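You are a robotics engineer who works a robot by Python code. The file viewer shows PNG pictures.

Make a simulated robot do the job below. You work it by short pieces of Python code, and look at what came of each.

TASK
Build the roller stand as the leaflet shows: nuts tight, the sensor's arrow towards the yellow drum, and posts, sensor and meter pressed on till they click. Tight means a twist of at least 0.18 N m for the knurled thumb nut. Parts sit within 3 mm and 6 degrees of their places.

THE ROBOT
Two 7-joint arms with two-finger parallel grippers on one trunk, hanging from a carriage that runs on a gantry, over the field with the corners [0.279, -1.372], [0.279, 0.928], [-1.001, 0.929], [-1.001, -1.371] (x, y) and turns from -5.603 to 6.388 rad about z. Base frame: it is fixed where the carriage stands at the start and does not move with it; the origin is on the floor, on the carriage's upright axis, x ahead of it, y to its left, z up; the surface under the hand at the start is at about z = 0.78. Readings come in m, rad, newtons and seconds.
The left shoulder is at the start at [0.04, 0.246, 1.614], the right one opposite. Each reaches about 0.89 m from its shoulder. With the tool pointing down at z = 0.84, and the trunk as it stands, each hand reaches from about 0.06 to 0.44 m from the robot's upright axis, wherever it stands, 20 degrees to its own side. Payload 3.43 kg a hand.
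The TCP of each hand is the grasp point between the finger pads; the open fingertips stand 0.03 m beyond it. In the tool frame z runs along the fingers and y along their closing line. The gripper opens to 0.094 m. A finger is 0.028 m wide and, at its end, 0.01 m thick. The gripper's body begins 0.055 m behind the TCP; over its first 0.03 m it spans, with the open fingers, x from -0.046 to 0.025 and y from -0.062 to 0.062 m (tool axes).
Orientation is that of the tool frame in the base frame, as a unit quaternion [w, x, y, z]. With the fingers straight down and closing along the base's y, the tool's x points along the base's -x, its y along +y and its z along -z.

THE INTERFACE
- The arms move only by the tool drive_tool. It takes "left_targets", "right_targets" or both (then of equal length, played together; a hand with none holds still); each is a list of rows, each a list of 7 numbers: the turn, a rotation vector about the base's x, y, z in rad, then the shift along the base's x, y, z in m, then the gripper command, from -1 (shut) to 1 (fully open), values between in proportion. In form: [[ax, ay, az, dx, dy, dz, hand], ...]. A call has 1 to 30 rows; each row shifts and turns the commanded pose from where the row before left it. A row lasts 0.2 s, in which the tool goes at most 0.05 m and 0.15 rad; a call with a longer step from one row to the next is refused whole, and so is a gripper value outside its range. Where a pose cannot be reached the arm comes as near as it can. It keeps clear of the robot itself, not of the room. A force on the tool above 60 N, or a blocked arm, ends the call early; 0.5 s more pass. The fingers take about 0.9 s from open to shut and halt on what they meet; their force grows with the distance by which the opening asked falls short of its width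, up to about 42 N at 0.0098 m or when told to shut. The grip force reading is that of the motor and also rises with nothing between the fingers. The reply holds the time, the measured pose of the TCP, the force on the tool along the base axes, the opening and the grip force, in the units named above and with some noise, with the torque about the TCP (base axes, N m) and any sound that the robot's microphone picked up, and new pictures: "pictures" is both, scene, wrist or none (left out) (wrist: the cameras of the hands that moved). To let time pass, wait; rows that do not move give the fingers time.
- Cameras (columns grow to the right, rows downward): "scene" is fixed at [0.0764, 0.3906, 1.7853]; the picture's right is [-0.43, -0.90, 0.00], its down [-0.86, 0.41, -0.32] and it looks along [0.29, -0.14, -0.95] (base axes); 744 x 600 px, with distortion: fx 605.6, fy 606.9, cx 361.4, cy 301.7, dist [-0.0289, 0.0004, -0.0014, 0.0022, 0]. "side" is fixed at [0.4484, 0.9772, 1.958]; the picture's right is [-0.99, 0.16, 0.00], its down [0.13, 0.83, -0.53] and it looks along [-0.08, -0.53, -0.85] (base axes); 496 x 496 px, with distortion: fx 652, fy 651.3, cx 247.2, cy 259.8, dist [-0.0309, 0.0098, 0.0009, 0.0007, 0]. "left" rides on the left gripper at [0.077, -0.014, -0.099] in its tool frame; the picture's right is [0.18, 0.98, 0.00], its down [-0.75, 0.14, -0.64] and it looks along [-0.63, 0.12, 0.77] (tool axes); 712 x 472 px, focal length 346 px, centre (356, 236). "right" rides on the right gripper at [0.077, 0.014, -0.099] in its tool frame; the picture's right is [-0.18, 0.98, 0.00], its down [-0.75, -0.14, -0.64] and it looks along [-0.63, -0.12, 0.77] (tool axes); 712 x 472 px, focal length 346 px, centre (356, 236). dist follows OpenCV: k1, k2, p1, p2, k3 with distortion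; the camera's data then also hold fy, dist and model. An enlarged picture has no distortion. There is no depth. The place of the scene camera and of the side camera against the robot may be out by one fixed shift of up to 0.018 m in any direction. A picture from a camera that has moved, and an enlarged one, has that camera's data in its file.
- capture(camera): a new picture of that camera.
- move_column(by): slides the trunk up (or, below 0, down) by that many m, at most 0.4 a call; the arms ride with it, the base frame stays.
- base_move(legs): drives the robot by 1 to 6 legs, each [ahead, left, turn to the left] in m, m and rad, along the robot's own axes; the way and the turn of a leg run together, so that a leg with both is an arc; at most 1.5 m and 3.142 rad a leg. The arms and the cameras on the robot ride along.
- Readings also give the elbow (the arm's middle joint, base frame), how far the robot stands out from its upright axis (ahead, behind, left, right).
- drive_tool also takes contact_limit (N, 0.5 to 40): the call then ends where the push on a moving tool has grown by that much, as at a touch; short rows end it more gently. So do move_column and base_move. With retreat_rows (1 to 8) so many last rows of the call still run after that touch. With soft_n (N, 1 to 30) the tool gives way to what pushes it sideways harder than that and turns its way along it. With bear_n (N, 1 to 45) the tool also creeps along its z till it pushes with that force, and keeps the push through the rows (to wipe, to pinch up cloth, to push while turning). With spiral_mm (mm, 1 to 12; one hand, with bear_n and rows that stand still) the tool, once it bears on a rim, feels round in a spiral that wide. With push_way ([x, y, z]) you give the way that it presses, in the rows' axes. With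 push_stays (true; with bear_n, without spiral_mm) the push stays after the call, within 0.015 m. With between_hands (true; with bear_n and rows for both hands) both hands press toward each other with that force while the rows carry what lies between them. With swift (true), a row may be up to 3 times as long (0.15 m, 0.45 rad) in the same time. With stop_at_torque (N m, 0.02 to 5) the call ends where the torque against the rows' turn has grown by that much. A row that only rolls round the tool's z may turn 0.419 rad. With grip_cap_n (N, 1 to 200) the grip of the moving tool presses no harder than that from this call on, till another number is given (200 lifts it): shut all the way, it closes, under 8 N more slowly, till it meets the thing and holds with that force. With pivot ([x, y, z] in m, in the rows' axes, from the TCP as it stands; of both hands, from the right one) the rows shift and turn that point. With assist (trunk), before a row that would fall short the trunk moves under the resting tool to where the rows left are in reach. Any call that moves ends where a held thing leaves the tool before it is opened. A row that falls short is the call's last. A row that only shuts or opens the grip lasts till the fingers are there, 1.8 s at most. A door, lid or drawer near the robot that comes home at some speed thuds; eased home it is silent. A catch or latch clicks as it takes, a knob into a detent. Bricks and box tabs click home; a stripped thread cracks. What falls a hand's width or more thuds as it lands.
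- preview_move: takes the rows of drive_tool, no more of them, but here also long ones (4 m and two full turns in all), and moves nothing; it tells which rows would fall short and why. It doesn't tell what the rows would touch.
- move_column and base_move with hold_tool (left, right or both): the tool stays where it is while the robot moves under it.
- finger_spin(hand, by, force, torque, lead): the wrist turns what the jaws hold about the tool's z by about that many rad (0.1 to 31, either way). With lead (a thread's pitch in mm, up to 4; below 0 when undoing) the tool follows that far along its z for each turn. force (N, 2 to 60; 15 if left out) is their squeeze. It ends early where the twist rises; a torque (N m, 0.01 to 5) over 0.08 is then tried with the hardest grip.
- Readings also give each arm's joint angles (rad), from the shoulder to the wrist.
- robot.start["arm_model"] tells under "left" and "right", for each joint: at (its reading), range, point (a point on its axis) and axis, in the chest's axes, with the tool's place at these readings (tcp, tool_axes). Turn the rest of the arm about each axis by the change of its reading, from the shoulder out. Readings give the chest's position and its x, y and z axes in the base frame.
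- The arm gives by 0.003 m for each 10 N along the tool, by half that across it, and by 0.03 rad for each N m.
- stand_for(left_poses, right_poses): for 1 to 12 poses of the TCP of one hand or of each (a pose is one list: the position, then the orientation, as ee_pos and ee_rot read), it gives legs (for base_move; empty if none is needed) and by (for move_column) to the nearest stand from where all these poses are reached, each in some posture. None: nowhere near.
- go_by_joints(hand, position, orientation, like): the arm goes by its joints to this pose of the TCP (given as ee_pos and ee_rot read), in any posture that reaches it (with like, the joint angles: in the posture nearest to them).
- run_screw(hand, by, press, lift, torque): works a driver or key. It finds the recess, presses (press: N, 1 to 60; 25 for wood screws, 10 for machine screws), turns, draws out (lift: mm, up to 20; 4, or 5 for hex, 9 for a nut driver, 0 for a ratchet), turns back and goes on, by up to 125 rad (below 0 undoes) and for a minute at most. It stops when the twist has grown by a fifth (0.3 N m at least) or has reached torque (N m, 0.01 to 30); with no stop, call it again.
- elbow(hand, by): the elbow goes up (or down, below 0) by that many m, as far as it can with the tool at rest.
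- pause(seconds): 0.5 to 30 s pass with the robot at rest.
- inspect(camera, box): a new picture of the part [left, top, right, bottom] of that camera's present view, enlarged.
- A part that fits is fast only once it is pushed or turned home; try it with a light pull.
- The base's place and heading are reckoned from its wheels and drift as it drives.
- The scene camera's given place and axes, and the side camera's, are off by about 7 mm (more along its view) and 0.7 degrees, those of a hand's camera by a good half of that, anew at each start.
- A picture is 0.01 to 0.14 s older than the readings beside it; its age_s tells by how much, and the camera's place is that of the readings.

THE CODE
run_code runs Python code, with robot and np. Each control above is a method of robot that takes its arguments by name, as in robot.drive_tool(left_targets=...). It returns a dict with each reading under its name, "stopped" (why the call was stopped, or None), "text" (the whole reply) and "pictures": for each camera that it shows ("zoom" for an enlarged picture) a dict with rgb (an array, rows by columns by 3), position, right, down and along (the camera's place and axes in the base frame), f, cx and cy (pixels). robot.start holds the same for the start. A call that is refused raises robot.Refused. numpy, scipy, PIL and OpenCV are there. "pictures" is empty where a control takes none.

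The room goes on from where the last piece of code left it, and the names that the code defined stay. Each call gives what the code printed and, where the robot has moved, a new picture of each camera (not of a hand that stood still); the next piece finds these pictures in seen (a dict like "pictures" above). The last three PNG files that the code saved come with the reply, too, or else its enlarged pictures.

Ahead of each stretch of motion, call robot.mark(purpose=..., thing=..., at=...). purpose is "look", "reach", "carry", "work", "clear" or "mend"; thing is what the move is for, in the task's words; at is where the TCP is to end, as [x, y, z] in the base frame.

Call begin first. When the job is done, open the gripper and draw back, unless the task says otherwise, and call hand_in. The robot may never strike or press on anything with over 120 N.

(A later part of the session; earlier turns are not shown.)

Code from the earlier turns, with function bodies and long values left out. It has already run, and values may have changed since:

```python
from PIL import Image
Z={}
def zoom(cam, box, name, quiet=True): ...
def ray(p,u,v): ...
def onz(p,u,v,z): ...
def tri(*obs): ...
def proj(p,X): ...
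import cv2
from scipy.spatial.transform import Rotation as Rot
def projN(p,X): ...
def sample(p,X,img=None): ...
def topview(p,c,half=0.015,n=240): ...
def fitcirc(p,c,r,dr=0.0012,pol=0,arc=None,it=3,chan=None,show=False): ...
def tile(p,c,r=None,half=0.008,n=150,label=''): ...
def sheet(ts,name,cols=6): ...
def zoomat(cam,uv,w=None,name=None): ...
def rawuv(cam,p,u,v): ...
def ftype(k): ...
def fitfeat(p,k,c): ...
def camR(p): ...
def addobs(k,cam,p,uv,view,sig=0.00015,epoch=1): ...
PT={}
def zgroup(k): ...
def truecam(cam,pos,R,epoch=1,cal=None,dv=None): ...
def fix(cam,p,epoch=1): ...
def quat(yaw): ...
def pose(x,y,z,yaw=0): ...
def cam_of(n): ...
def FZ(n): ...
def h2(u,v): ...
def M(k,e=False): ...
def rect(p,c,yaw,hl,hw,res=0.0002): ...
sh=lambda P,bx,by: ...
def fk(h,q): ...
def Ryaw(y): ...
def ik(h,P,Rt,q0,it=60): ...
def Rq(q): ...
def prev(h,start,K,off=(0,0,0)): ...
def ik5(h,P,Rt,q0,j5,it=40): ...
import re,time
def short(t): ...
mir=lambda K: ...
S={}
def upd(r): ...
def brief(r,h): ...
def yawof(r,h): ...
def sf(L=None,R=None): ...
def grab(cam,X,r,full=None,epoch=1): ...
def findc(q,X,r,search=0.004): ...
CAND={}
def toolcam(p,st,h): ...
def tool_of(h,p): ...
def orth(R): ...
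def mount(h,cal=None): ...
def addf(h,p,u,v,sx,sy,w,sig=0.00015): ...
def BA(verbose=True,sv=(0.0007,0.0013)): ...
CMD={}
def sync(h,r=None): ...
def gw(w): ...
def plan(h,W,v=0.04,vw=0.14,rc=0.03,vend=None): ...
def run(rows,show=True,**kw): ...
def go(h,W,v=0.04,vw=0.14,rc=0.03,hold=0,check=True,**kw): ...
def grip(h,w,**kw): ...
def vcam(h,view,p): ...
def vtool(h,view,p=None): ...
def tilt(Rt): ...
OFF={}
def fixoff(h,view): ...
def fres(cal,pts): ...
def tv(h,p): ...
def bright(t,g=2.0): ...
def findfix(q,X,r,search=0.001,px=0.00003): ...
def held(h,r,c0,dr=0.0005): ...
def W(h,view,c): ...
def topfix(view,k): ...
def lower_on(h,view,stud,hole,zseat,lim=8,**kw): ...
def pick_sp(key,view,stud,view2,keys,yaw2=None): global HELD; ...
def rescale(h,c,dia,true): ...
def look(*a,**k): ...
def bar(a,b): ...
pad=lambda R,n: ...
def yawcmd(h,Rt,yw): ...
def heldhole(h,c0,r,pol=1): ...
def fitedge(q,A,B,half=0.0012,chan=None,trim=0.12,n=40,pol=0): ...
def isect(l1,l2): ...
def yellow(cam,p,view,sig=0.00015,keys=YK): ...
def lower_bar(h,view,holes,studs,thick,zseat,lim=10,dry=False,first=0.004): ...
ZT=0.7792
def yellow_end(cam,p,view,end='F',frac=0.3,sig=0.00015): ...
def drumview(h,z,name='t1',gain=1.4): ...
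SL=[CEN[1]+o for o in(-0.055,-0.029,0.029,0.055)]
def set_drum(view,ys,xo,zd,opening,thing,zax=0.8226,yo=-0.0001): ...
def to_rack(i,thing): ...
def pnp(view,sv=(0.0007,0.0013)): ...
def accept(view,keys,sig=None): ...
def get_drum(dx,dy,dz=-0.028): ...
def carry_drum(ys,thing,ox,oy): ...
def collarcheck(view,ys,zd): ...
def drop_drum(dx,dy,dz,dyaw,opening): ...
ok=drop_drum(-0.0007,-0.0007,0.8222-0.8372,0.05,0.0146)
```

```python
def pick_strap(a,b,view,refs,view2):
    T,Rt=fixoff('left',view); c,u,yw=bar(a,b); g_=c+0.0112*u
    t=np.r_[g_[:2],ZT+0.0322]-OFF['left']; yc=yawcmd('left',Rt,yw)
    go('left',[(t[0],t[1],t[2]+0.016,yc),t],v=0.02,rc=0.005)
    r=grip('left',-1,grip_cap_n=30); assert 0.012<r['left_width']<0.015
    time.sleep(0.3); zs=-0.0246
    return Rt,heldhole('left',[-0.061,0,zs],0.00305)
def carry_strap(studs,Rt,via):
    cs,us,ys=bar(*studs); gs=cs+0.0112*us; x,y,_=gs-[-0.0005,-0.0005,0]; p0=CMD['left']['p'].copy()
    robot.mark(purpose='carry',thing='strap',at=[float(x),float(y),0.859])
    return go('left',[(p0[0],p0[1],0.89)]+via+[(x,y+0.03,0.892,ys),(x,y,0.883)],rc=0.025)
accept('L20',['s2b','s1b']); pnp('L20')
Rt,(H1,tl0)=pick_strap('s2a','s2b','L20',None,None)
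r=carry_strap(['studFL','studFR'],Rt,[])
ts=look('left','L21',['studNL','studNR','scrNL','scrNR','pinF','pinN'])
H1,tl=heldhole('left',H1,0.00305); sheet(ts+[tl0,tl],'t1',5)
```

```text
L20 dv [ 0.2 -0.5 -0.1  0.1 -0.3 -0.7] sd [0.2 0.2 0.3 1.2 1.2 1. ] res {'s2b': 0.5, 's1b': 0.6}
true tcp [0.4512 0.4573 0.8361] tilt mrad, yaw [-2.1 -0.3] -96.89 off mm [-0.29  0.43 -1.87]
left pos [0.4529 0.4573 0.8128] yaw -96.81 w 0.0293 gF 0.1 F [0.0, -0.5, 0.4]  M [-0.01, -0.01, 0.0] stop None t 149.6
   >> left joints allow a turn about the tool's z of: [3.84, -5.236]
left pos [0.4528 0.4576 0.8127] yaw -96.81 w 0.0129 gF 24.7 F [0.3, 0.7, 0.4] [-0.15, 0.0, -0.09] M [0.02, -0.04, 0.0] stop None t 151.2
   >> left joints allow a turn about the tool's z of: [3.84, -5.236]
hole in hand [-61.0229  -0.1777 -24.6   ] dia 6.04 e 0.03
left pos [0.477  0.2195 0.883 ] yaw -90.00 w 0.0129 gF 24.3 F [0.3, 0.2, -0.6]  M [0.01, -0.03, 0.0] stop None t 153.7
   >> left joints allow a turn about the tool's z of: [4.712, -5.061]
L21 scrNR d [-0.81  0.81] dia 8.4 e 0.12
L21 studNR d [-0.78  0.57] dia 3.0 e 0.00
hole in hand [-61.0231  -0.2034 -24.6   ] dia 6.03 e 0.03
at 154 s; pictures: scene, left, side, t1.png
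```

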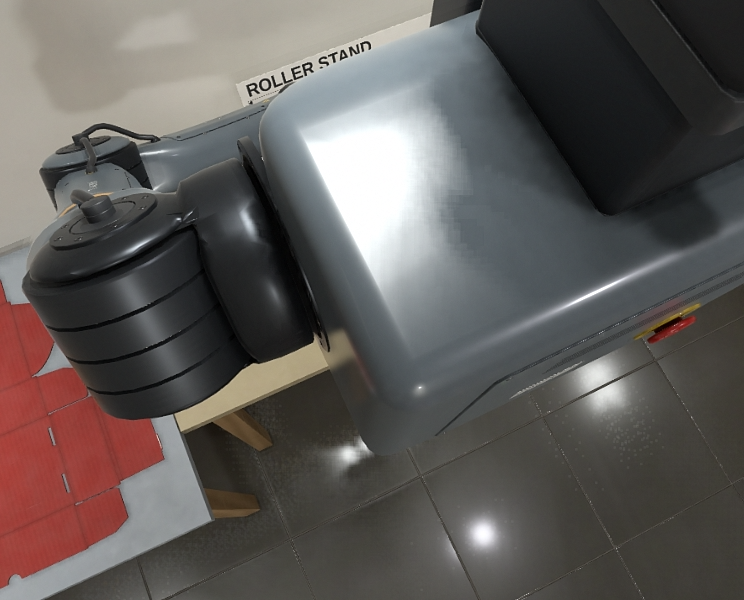

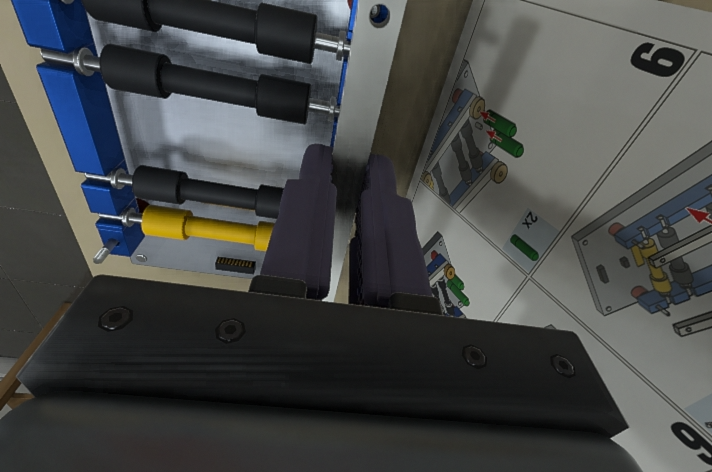

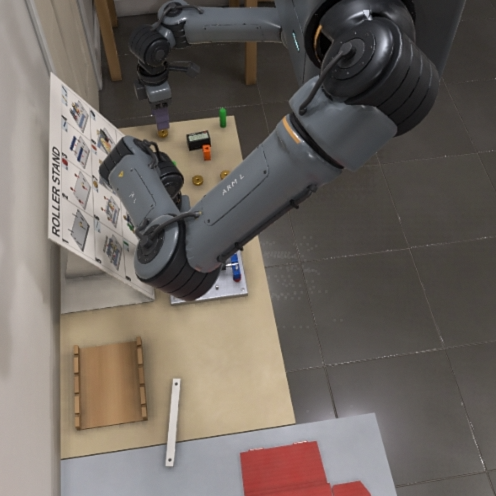

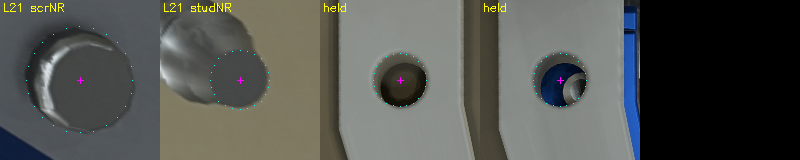

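```python
def studthru(view,k):
    p=zoomat('left',(379,14),60); q=fix('left',p); c=findfix(q,PT[k]+[-0.0005,0.0005,0],0.0015,0.0013)
    print(k,(c-PT[k])*1e3); CAND[view,k]=('left',p,proj(q,c),1,c,q)
    sheet([tile(q,c,[0.0015,0.0025],half=0.006,n=400)],'t1',1)
studthru('L21','studFL')
accept('L21',['studNR','scrNR','studFL']); pnp('L21'); fixoff('left','L21')
zs=-0.0246; qh=tv('left',zoomat('left',(355,150),460))
for s in(1,-1): print(fitedge(qh,[-0.062,s*0.007,zs],[-0.018,s*0.007,zs],0.0012,trim=0.02,n=60))
holes=[(-0.06102,-0.0002,zs),(0.0831,-0.00005,zs)]
lower_bar('left','L21',holes,['studFL','studFR'],0.0076,0.8272,dry=True)
```

```text
studFL [-0.47 -0.79  0.  ]
L21 dv [ 0.7  0.5  0.4 -0.6  0.   2.5] sd [0.3 0.3 0.3 1.2 1.2 1. ] res {'studNR': 1.0, 'scrNR': 0.9, 'studFL': 2.1}
true tcp [0.4767 0.2201 0.8832] tilt mrad, yaw [-2.1  2.2] -90.04 off mm [0.56 0.14 0.21]
(array([-0.04  ,  0.0067, -0.0246]), array([1.    , 0.0025, 0.    ]), 0.035867574771651145)
(array([-0.04  , -0.0075, -0.0246]), array([1.    , 0.0005, 0.    ]), 0.0442329548821877)
now [array([-0.99, -0.75, -7.18]), array([-0.81, -0.87, -6.82])] -> shift [-0.91 -0.81] yaw 0.07
at 154 s; pictures: t1.png
```

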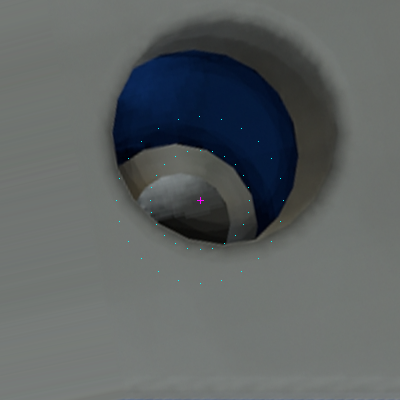

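```python
cam,p,uv,ep,c,q=CAND['L21','studFL']; c=c+[-0.00072,0.0006,0]; CAND['L21','studFL']=(cam,p,proj(q,c),1,c,q)
sheet([tile(q,c,[0.0015,0.0025],half=0.006,n=300)],'t1',1)
accept('L21',['studFL']); pnp('L21'); fixoff('left','L21')
r=lower_bar('left','L21',holes,['studFL','studFR'],0.0076,0.8274,lim=8,first=0.003)
```

```text
L21 dv [ 1.1  0.2  0.5 -0.5 -0.2  0.7] sd [0.2 0.2 0.3 1.2 1.2 0.8] res {'studNR': 0.2, 'scrNR': 0.6, 'studFL': 0.5}
true tcp [0.477  0.2198 0.8833] tilt mrad, yaw [-1.9  2.3] -90.14 off mm [ 0.83 -0.17  0.3 ]
now [array([-1.38, -0.43, -7.28]), array([-0.93, -0.55, -6.91])] -> shift [-1.19 -0.49] yaw 0.18
left pos [0.4759 0.2195 0.8604] yaw -89.68 w 0.0129 gF 24.5 F [-0.2, 0.4, 3.3]  M [0.04, -0.03, -0.08] stop None t 155.5
   >> left joints allow a turn about the tool's z of: [4.712, -4.887]
at 156 s; pictures: scene, left, side, t1.png
```

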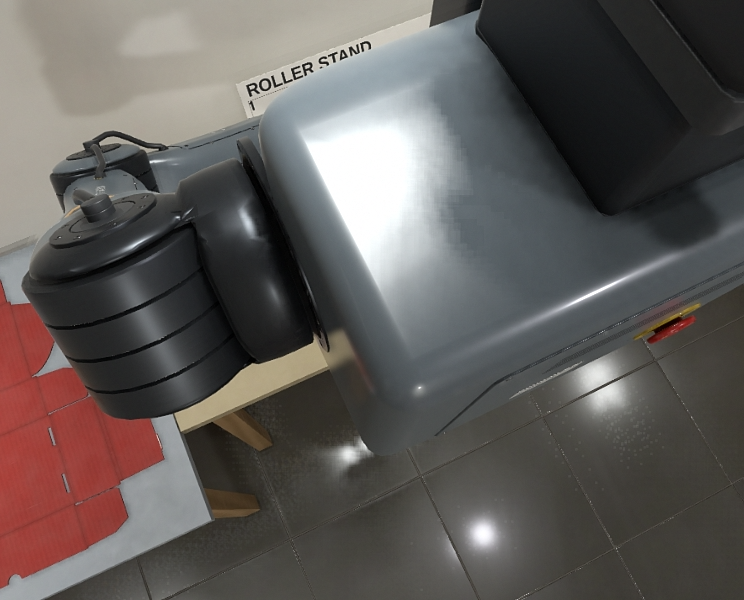

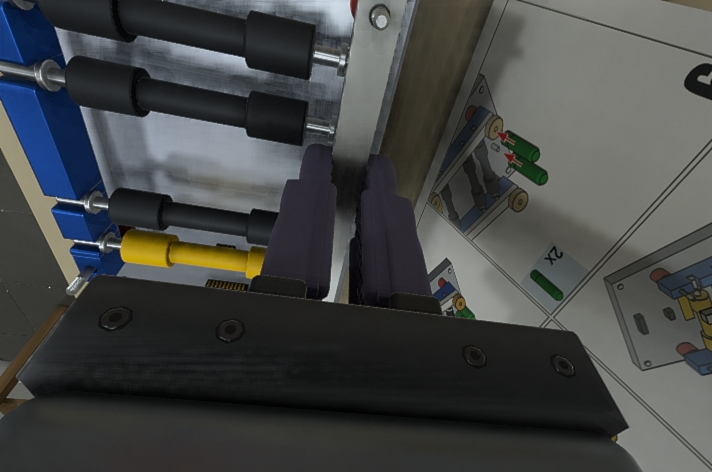

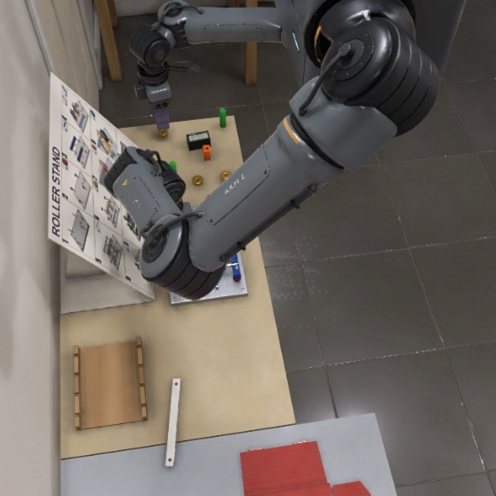

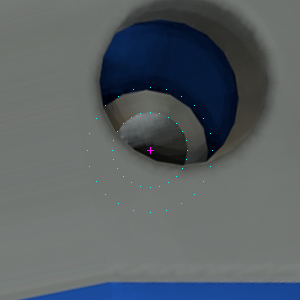

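```python
p0=CMD['left']['p'].copy(); robot.mark(purpose='clear',thing='strap',at=[float(p0[0]),float(p0[1]),0.885])
r=grip('left',0.018)
c,u,yw=bar('s1a','s1b'); g_=c+0.0112*u
robot.mark(purpose='reach',thing='strap',at=[float(g_[0]),float(g_[1]),0.811])
r=go('left',[(p0[0],p0[1],0.888,None,0.018),(p0[0],0.34,0.885),(g_[0]-0.003,g_[1]-0.02,0.875,yw,0.030),(g_[0],g_[1],0.838)],rc=0.02)
ts=look('left','L22',['s1b','s1a'])
zoom('side',[145,190,265,310],'si_t')
```

```text
left pos [0.4763 0.2195 0.8585] yaw -89.68 w 0.0207 gF 0.0 F [-0.6, 0.2, 0.2] [-0.18, 0.44, 1.1] M [0.01, 0.02, -0.01] stop None t 157.1
   >> left joints allow a turn about the tool's z of: [4.712, -4.887]
left pos [0.5155 0.5722 0.8377] yaw -100.14 w 0.0301 gF 0.1 F [-0.4, 0.4, 0.4]  M [0.02, 0.02, -0.01] stop None t 160.3
   >> left joints allow a turn about the tool's z of: [3.491, -5.934]
L22 s1b d [-0.49 -0.84] dia 6.3 e 0.03
at 160 s; pictures: scene, left, side, t1.png, si_t.png
```

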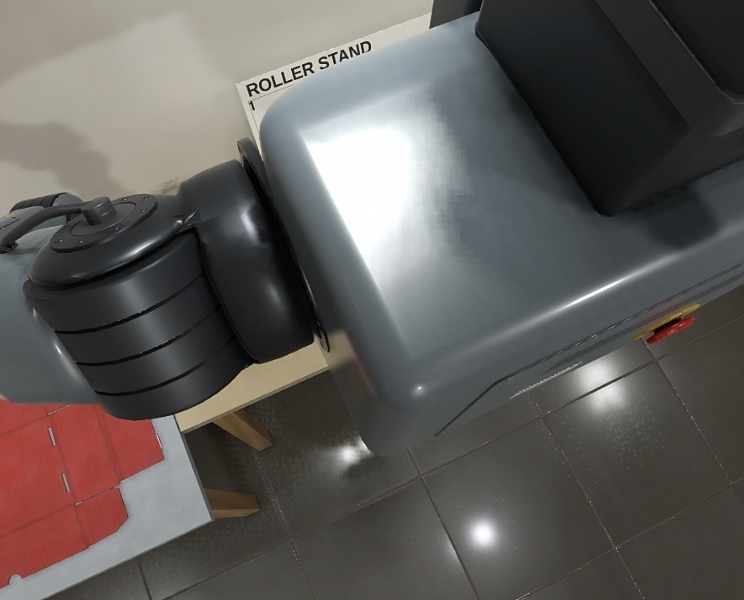

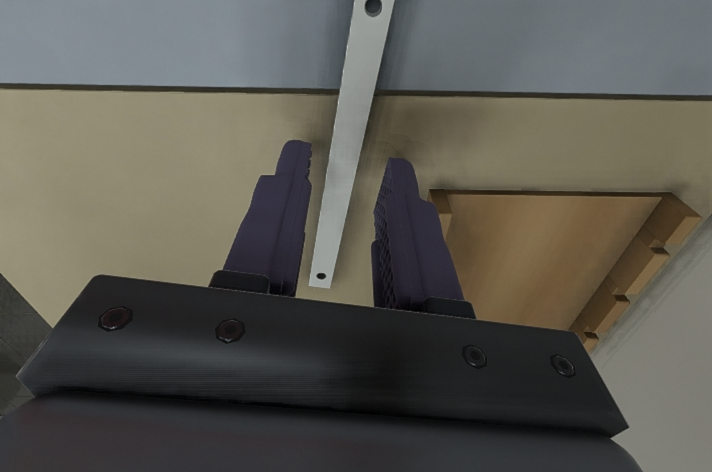

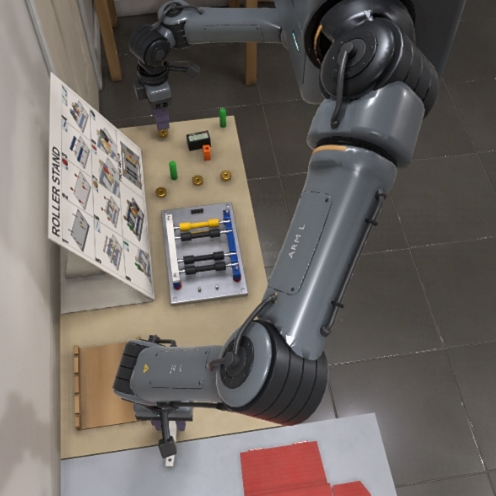

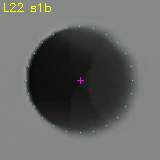

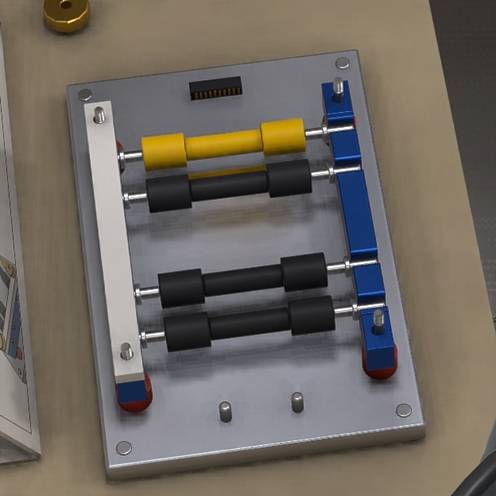

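```python
p=zoomat('left',(373,10),80); q=fix('left',p); c,rr,e=fitcirc(q,findc(q,PT['s1a'],0.003),0.003,0.0008,pol=1); print((c-PT['s1a'])*1e3,rr,e)
CAND['L22','s1a']=('left',p,proj(q,c),1,c,q); accept('L22',['s1a','s1b']); pnp('L22')
Rt,(H1,tl0)=pick_strap('s1a','s1b','L22',None,None)
r=carry_strap(['studNL','studNR'],Rt,[(0.37,0.36,0.892,-92)])
ts=look('left','L23',['studFL','studFR','scrFR','pinF','pinN'],name='t2')
H1,tl=heldhole('left',H1,0.00305); sheet(ts+[tl0,tl],'t2',5)
studthru('L23','studNL')
```

```text
[-0.5891 -0.6719  0.    ] 0.003038152436099455 0.05127823499004986
L22 dv [ 0.5  0.6 -0.1  0.4 -0.3 -0.4] sd [0.2 0.2 0.3 1.2 1.3 0.9] res {'s1a': 0.4, 's1b': 0.2}
true tcp [0.5145 0.5734 0.8377] tilt mrad, yaw [-2.9 -0.2] -100.11 off mm [ 0.87  0.76 -0.28]
left pos [0.5143 0.5714 0.8125] yaw -100.14 w 0.0301 gF 0.0 F [-0.4, 0.0, -0.3]  M [-0.01, -0.01, 0.03] stop None t 161.3
   >> left joints allow a turn about the tool's z of: [3.491, -5.76]
left pos [0.5143 0.5713 0.8124] yaw -100.14 w 0.0129 gF 25.0 F [0.2, -0.3, 0.0] [-0.26, 0.02, -0.05] M [-0.04, 0.01, 0.0] stop None t 163.5
   >> left joints allow a turn about the tool's z of: [3.491, -5.76]
hole in hand [-61.0615  -0.1749 -24.6   ] dia 6.10 e 0.03
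left pos [0.3549 0.2197 0.884 ] yaw -90.16 w 0.0129 gF 25.4 F [0.7, -0.7, -0.4]  M [-0.02, -0.02, 0.01] stop None t 166.8
   >> left joints allow a turn about the tool's z of: [4.887, -5.061]
L23 scrFR d [0.95 0.52] dia 9.1 e 0.23
L23 studFL d [0.99 0.75] dia 3.0 e 0.00
L23 studFR d [0.54 0.69] dia 3.0 e 0.00
hole in hand [-61.064   -0.1644 -24.6   ] dia 6.11 e 0.05
studNL [0.61 1.01 0.  ]
at 167 s; pictures: scene, left, side, t2.png, t1.png
```

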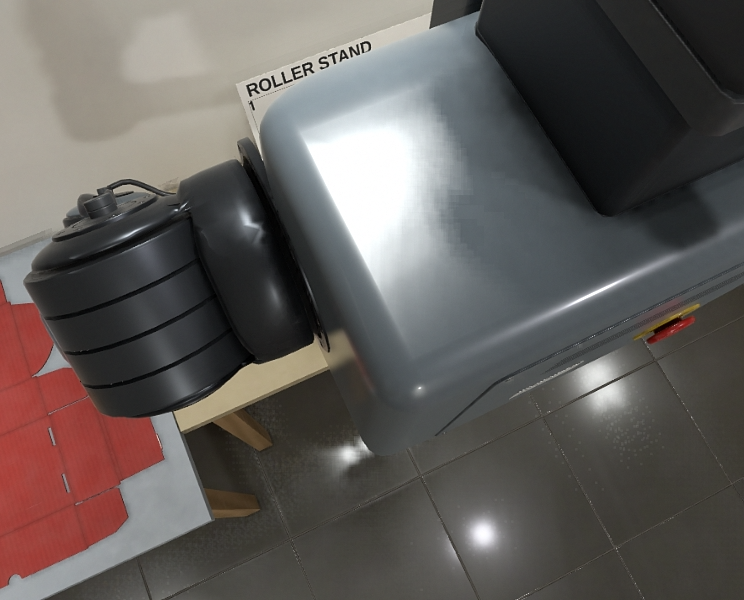

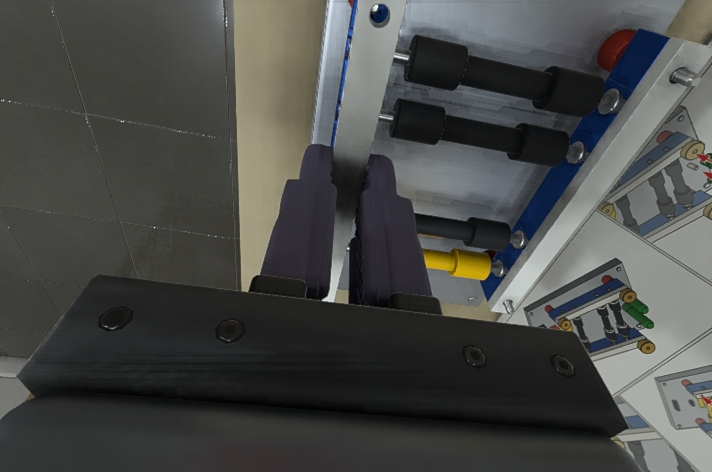

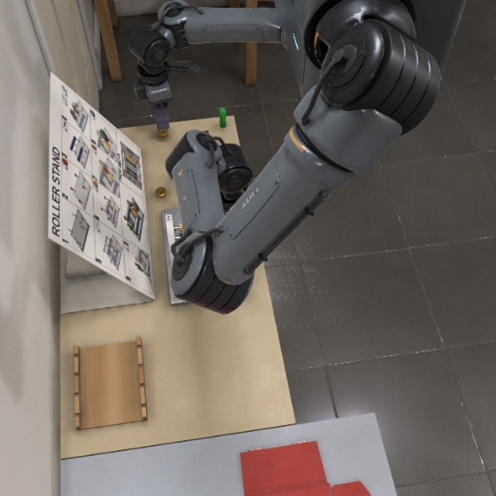

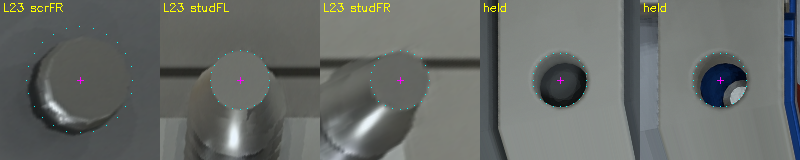

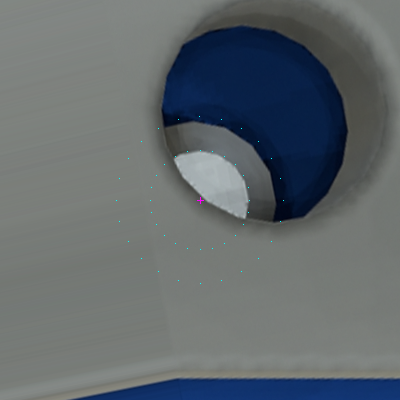

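```python
accept('L23',['studFL','studFR','studNL']); pnp('L23'); fixoff('left','L23')
holes=[(-0.06106,-0.00017,zs),(0.0831,-0.00005,zs)]
r=lower_bar('left','L23',holes,['studNL','studNR'],0.0076,0.8279,lim=8,first=0.003)
if r['left_ee_pos'][2]<0.863:
    p0=CMD['left']['p'].copy(); robot.mark(purpose='clear',thing='strap',at=[0.36,0.57,0.90])
    r=grip('left',0.018)
p=zoomat('right',(360,147),100); Z['r_nut1']=p; q=fix('right',p)
sheet([bright(tile(q,PT['nut1'],[0.003,0.0125],half=0.018,n=600),1.4)],'t1',1); print(PT['nut1'])
```

```text
L23 dv [-0.5 -0.8 -0.2 -0.7  0.4  0.7] sd [0.2 0.2 0.3 1.1 1.2 0.9] res {'studFL': 0.6, 'studFR': 0.4, 'studNL': 0.6}
true tcp [0.3531 0.2187 0.8824] tilt mrad, yaw [-2.7 -0.3] -90.13 off mm [ 1.01 -1.13 -0.55]
now [array([-1.51,  0.43, -6.27]), array([-1.21,  0.48, -6.25])] -> shift [-1.38  0.45] yaw 0.12
left pos [0.3515 0.2188 0.86  ] yaw -89.60 w 0.0129 gF 25.4 F [0.3, 0.6, -0.3]  M [0.03, -0.01, 0.02] stop None t 168.3
   >> left joints allow a turn about the tool's z of: [4.887, -5.061]
left pos [0.3515 0.2189 0.86  ] yaw -89.60 w 0.0197 gF 0.0 F [-0.2, 0.8, 0.8] [-0.02, -0.1, 0.26] M [-0.01, -0.01, 0.0] stop None t 169.4
   >> left joints allow a turn about the tool's z of: [4.887, -5.061]
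[ 0.4698 -0.1612  0.7916]
at 169 s; pictures: scene, left, side, t1.png
```

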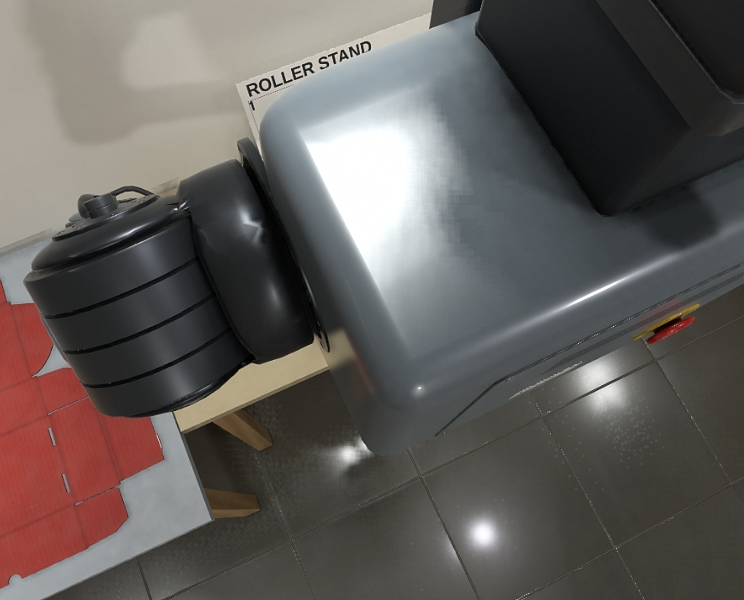

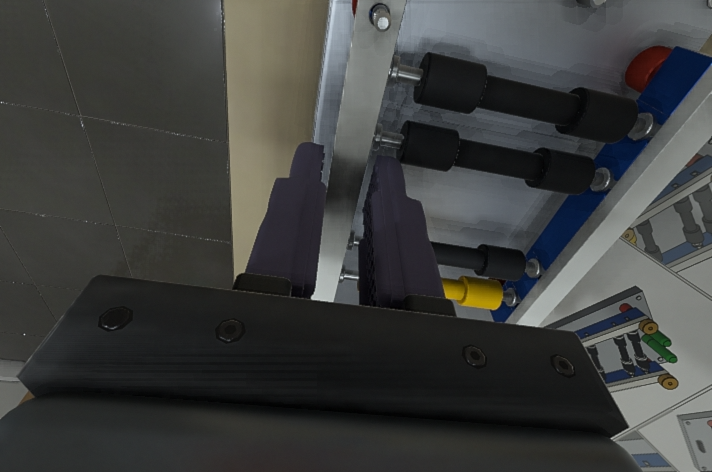

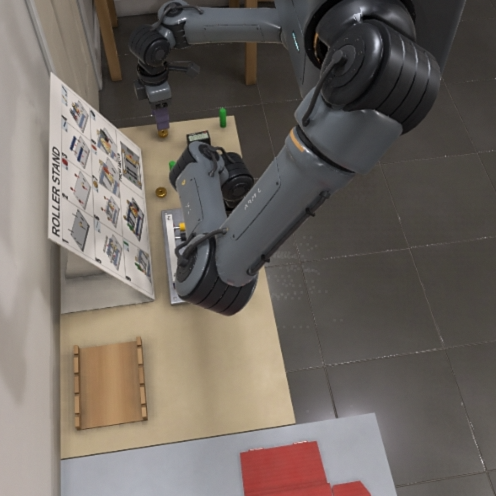

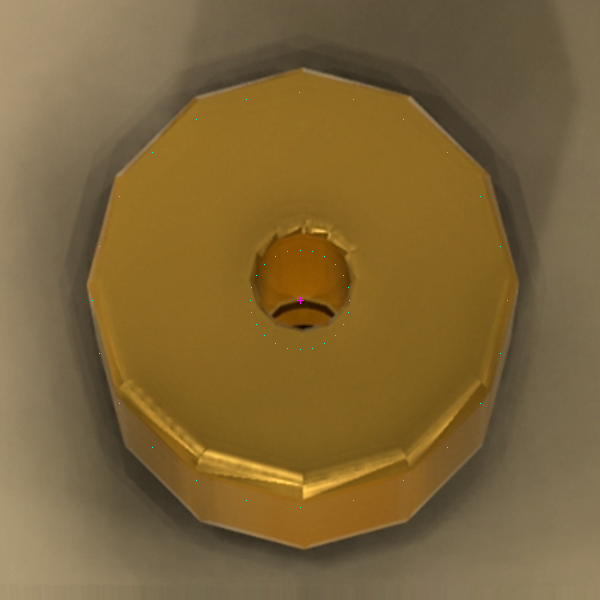

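```python
def sideview(q,X,zlo,zhi,hw=0.005,res=0.00002):
    d=q['position']-X; d[2]=0; d/=np.linalg.norm(d); s=np.array([-d[1],d[0],0])
    zz=np.arange(zhi,zlo,-res); a=np.arange(-hw,hw,res)
    P=np.r_[X[:2],0]+0.0025*d+zz[:,None,None]*np.array([0,0,1.])+a[None,:,None]*s
    im=np.ascontiguousarray(sample(q,P).clip(0,255).astype(np.uint8))
    for z in np.arange(np.ceil(zlo*1e3),zhi*1e3): y=int((zhi-z/1e3)/res); cv2.line(im,(0,y),(15,y),(255,255,0),1); cv2.putText(im,'%d'%z,(17,y+4),cv2.FONT_HERSHEY_SIMPLEX,0.4,(255,0,0),1)
    return im
ims=[]
for v,k in[('R11','studFL'),('L13','studNL'),('L10','studFL')]:
    cam,p,uv,ep,c,q=CAND[v,k]; ims.append(bright(sideview(q,c,0.831,0.846),1.3))
Image.fromarray(np.hstack(ims)).save('t2.png')
ZN=0.7926
def nutfit(q,X,search=0.002):
    c=findfix(q,np.array(X,float),0.0032,search,0.00005); return c,bright(tile(q,c,[0.0032,0.0115],half=0.015,n=300),1.3)
q=fix('right',Z['r_nut1']); c,t=nutfit(q,np.r_[PT['nut1'][:2],ZN]); print((c-PT['nut1'])*1e3); sheet([t],'t1',1)
T,Rt=vtool('right','none'); print(T,tilt(Rt),CMD['right'])
```

```text
[ 0.8    -0.15    0.9776]
[ 0.472  -0.1613  0.8596] (array([3.6, 0.5]), 10.12) {'p': array([ 0.4699, -0.1613,  0.86  ]), 'yaw': np.float64(0.17453292519943275), 'g': np.float64(-0.10828025477707004)}
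at 169 s; pictures: t2.png, t1.png
```

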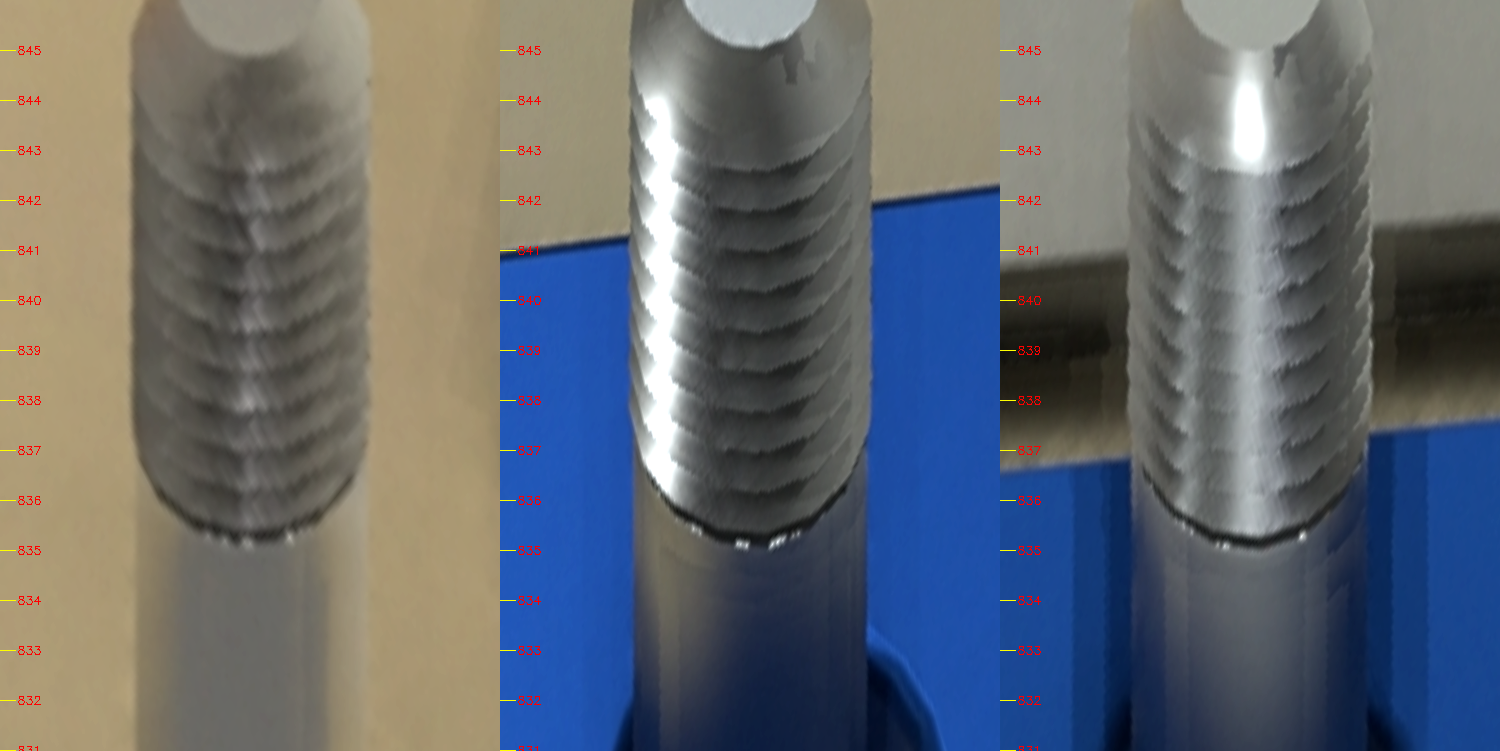

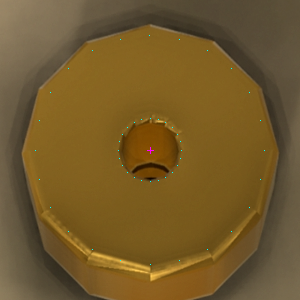

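```python
d=c-(T+Rt[:,2]*0.05); pr=CMD['right']['p'].copy(); t=np.r_[pr[0]+d[0]+0.0002,pr[1]+d[1],ZT+0.0335]; print(d*1e3)
p0=CMD['left']['p'].copy()
LL_=plan('left',[(p0[0],p0[1],0.895),(0.35,0.57,0.905)],rc=0.02)
RR_=plan('right',[(t[0],t[1],t[2]+0.022,15),t],v=0.02,rc=0.008)
n=max(len(RR_),len(LL_)); print(robot.preview_move(left_targets=pad(LL_,n),right_targets=pad(RR_,n))['text'])
robot.mark(purpose='reach',thing='thumb nut',at=list(map(float,t)))
r=run({'left':LL_,'right':RR_})
r=grip('right',-1,grip_cap_n=20)
def heldnut(z=-0.0205):
    time.sleep(0.3); q=tv('right',zoomat('right',(360,197))); c,t=nutfit(q,[0,0,z]); print('nut in hand',c*1e3); return c,t
HN,tl=heldnut(); sheet([tl],'t1',1)
zoom('side',[145,190,265,310],'si_t')
for k in['studFR','studFL','studNR','studNL']:
    x,y,_=PT[k]; print(k,short(prev('right',S,[(t[0],t[1],.895,15),(x,y,.895,165),(x,y,.873,165),(x,y,.873,30),(x,y,.873,-60),(x,y,.873,-105),(x,y,.873,-135)])))
```

```text
[ -1.5901  -0.0539 -16.9837]
every row is in reach
left pos [0.3516 0.5717 0.9033] yaw -89.68 w 0.0179 gF 0.1 F [0.0, 0.5, -0.1]  M [-0.01, 0.04, 0.03] stop None t 172.3
right pos [ 0.4682 -0.161   0.8141] yaw 15.06 w 0.0418 gF 0.0 F [0.0, 0.3, -0.4]  M [0.05, -0.02, -0.05] stop None t 172.3
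   >> left joints allow a turn about the tool's z of: [3.491, -2.618] | right joints allow a turn about the tool's z of: [2.618, -4.538]
right pos [ 0.4681 -0.161   0.8139] yaw 15.06 w 0.0245 gF 20.7 F [-0.2, 0.2, 0.3] [0.02, -0.09, -0.08] M [0.0, 0.01, 0.0] stop None t 173.9
   >> right joints allow a turn about the tool's z of: [2.618, -4.538]
nut in hand [  0.85  -0.05 -20.5 ]
studFR every row is in reach
studFL every row is in reach
studNR every row is in reach
studNL every row is in reach
at 174 s; pictures: scene, right, left, side, t1.png, si_t.png
```

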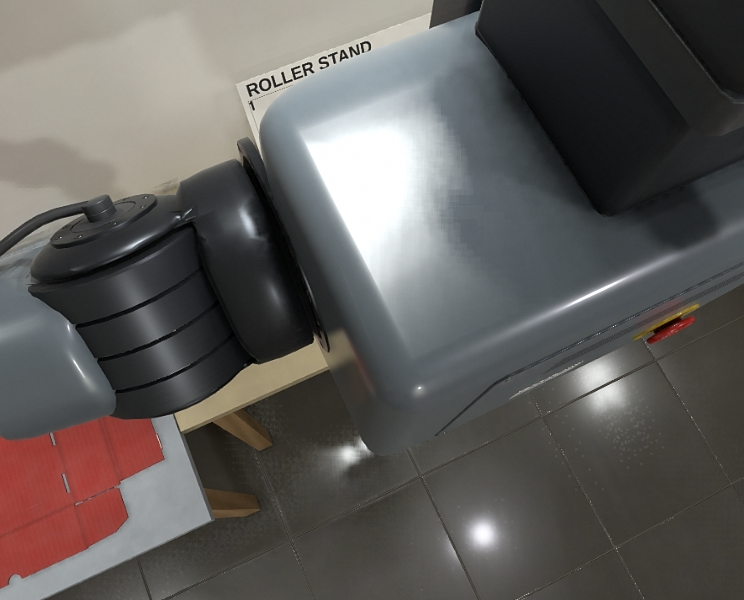

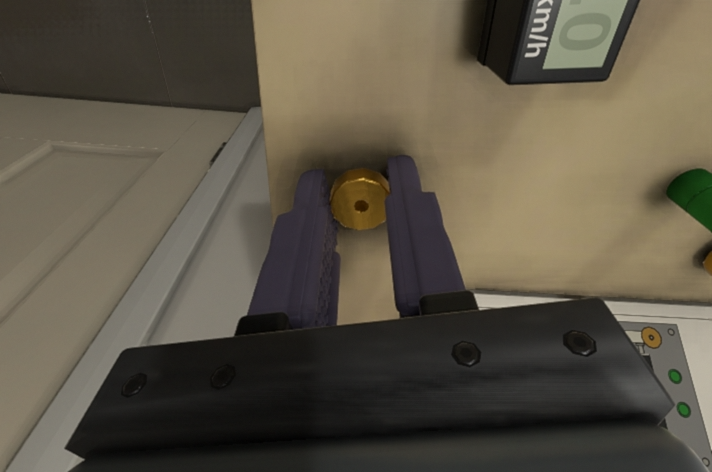

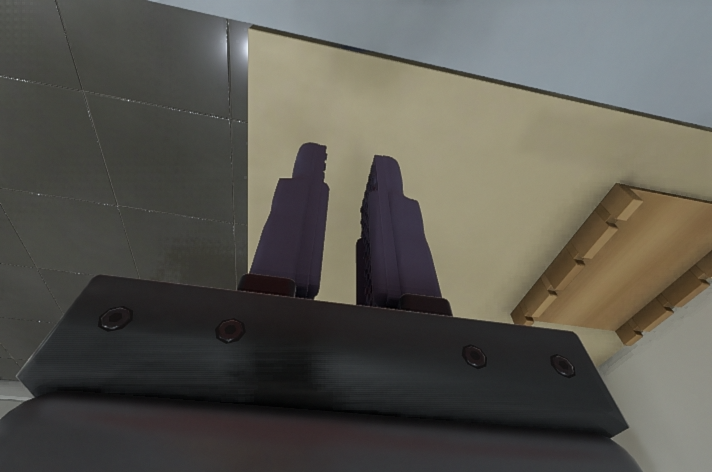

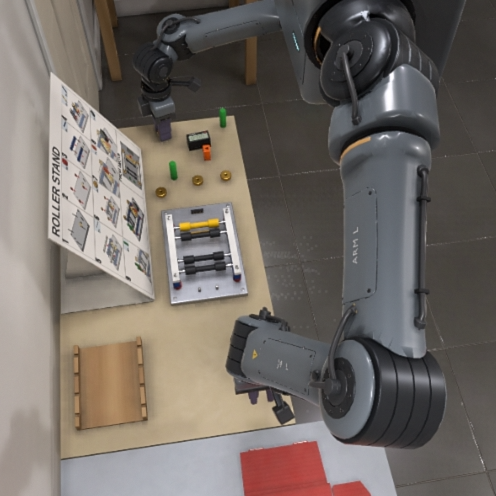

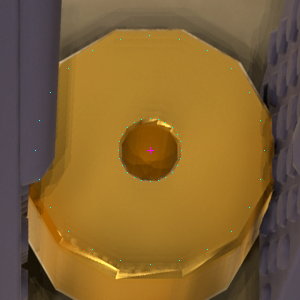

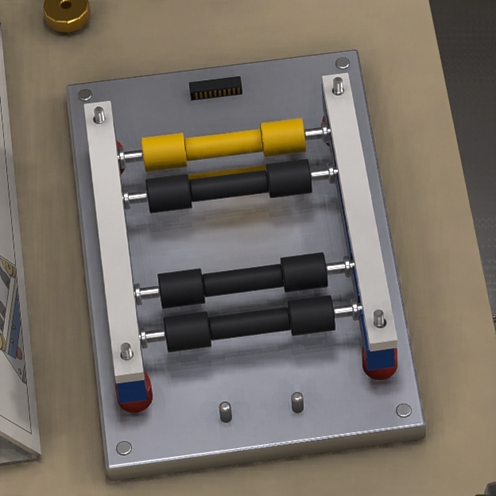

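```python
def carry_nut(stud,yaw=165,via=[]):
    p0=CMD['right']['p'].copy(); x,y,_=PT[stud]
    robot.mark(purpose='carry',thing='thumb nut',at=[float(x),float(y),0.875])
    return go('right',[(p0[0],p0[1],0.89,None)]+via+[(x,y,0.90,yaw)],rc=0.02)
r=carry_nut('studFR')
ts=look('right','R14',['studFR','studNR','studFL','studNL','scrFR','scrNR','nut2','nut3'],name='t2')
HN,tl=heldnut(); sheet([tl],'t1',1)
zoomat('side',(171,212),name='si_t')
```

```text
right pos [0.4771 0.1376 0.9014] yaw 164.83 w 0.0245 gF 20.4 F [-0.5, 0.1, -0.1]  M [-0.03, -0.03, 0.02] stop None t 178.7
   >> right joints allow a turn about the tool's z of: [6.283, -1.92]
R14 scrFR d [ 1.26 -0.59] dia 8.1 e 0.07
R14 scrNR d [ 2.11 -0.4 ] dia 8.0 e 0.06
R14 nut3 d [1.58 0.01] dia 24.4 e 0.13
R14 studFR d [ 1.45 -0.95] dia 3.0 e 0.00
R14 studNR d [2.03 0.32] dia 3.0 e 0.00
R14 studFL d [ 1.27 -1.28] dia 3.0 e 0.00
R14 studNL d [ 0.85 -0.55] dia 3.0 e 0.00
nut in hand [  1.1  -0.1 -20.5]
at 179 s; pictures: scene, right, side, t2.png, t1.png, si_t.png
```

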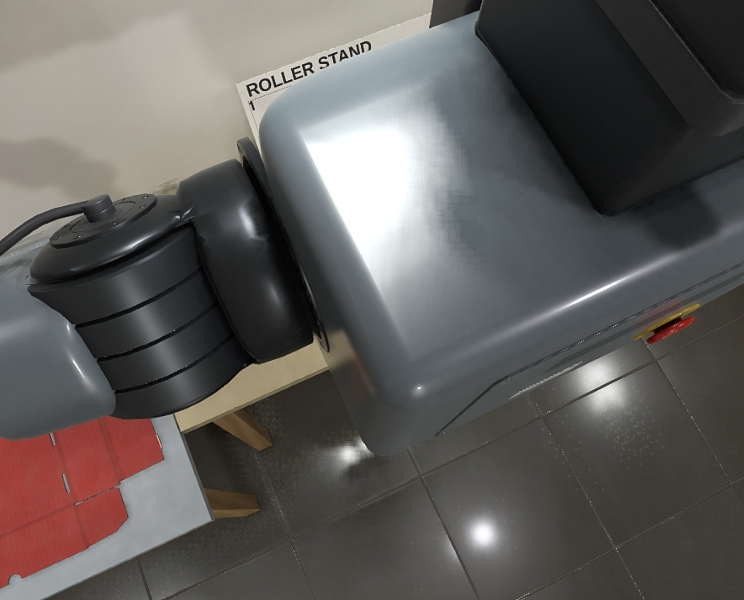

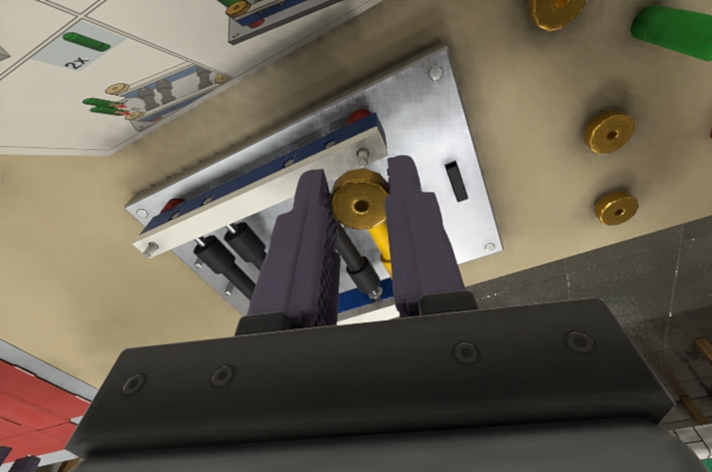

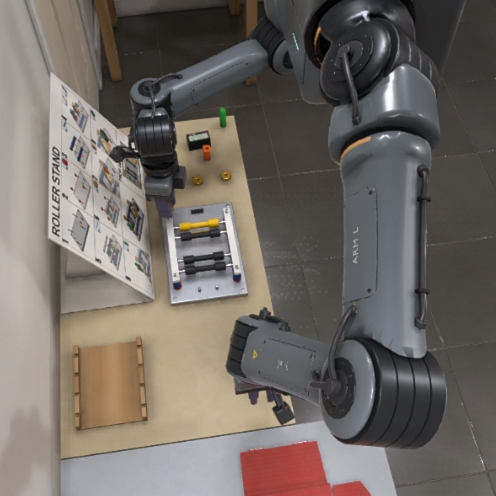

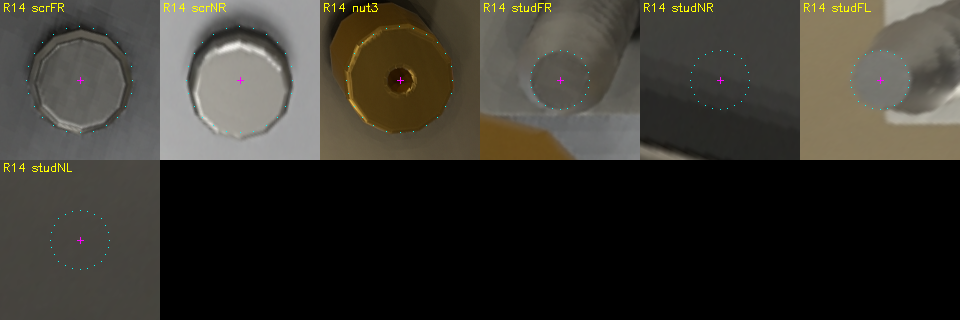

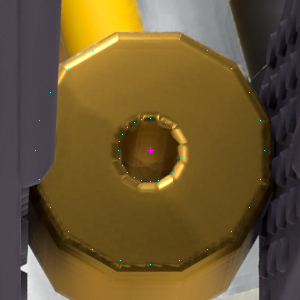

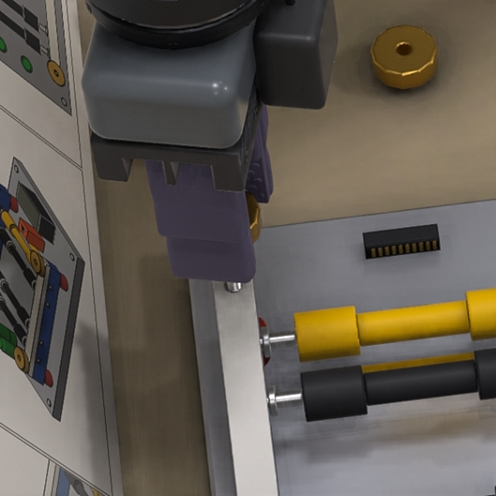

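```python
accept('R14',['studFR','studFL','scrFR','scrNR']); pnp('R14'); T,Rt=fixoff('right','R14')
HN=np.array([0.00085,-0.0001,-0.0203]); NH=0.0132
b=W('right','R14',HN+[0,0,-NH]); d=PT['studFR']-b; print(d*1e3); g=CMD['right']['g']
rows=[[0,0,0,float(d[0]),float(d[1]),-0.008,g],[0,0,0,0,0,-0.008,g],[0,0,0,0,0,float(d[2]+0.016+0.002),g]]+[[0,0,0,0,0,-0.0012,g]]*8
r=run({'right':rows},contact_limit=3)
print('nut base at',r['right_ee_pos'][2]-0.0335)
```

```text
R14 dv [-0.9  0.7  0.6 -0.2  1.   0.1] sd [0.2 0.3 0.3 1.1 1.1 0.9] res {'studFR': 1.0, 'studFL': 0.4, 'scrFR': 0.2, 'scrNR': 0.7}
true tcp [0.4763 0.1369 0.9   ] tilt mrad, yaw [-0.5  2.7] 164.85 off mm [ 0.58  0.78 -0.03]
[  0.2208  -1.1085 -22.4578]
right pos [0.4758 0.136  0.8731] yaw 164.60 w 0.0245 gF 20.4 F [0.5, 1.6, -0.4]  M [0.01, 0.01, -0.02] stop stopped in row 11 (right hand): the force on the tool changed by as much as was asked; the commanded pose now lies on the row's line, as far along as the tool got t 181.6
   >> right joints allow a turn about the tool's z of: [4.887, -3.316] | stopped in row 11 (right hand): the force on the tool changed by as much as was asked; the commanded pose now lies on the row's line, as far along as the tool got
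nut base at 0.8396
at 182 s; pictures: scene, right, side
```

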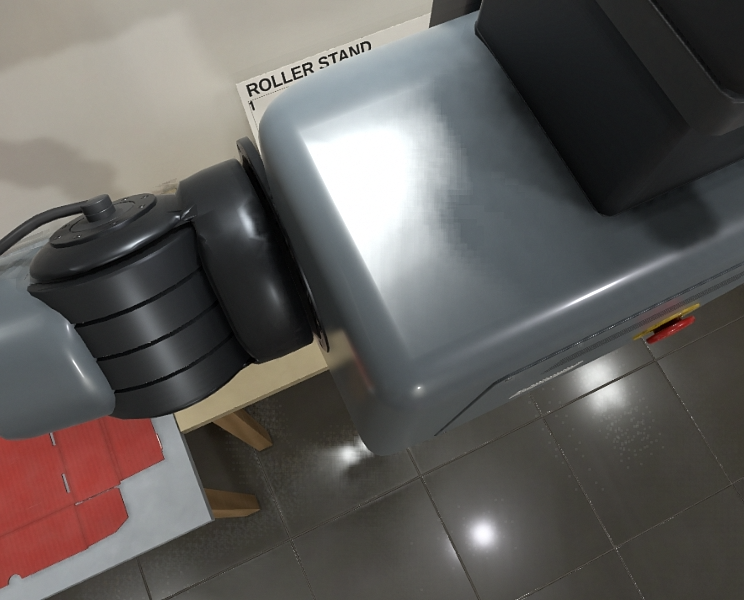

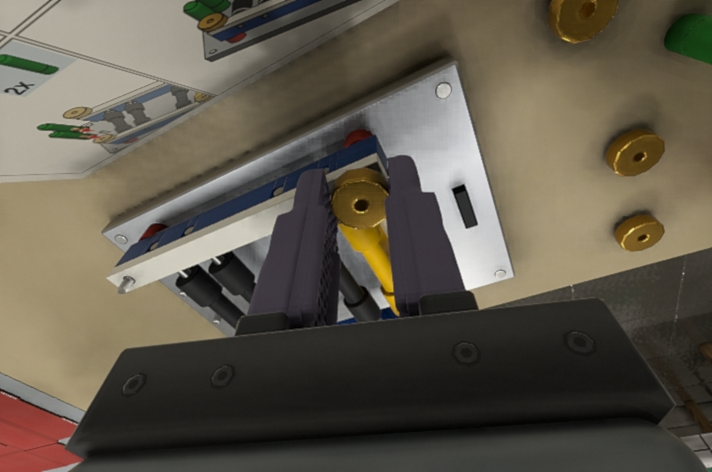

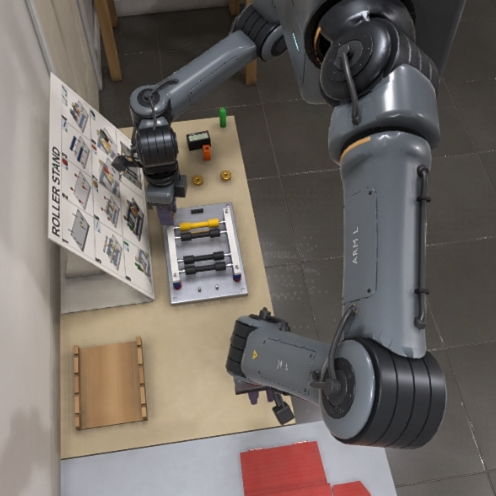

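```python
def start_thread(hn,ang=4.5,n=12):
    g=CMD['right']['g']; pv=Rot.from_rotvec([0,0,CMD['right']['yaw']]).apply([hn[0],hn[1],0]); p=CMD['right']['p']
    robot.mark(purpose='work',thing='thumb nut',at=[float(p[0]),float(p[1]),0.868])
    rows=[[0,0,-ang/n,0,0,0,g]]*n
    try: return run({'right':rows},bear_n=4,pivot=list(map(float,pv)),stop_at_torque=0.25)
    except robot.Refused as e: print('refused',e)
r=start_thread(HN)
```

```text
right pos [0.4757 0.1359 0.8712] yaw -93.08 w 0.0245 gF 20.2 F [0.8, 3.4, 3.2]  M [-0.02, -0.04, -0.01] stop None t 184.7
   >> right joints allow a turn about the tool's z of: [0.349, -6.283]
at 185 s; pictures: scene, right, side
```

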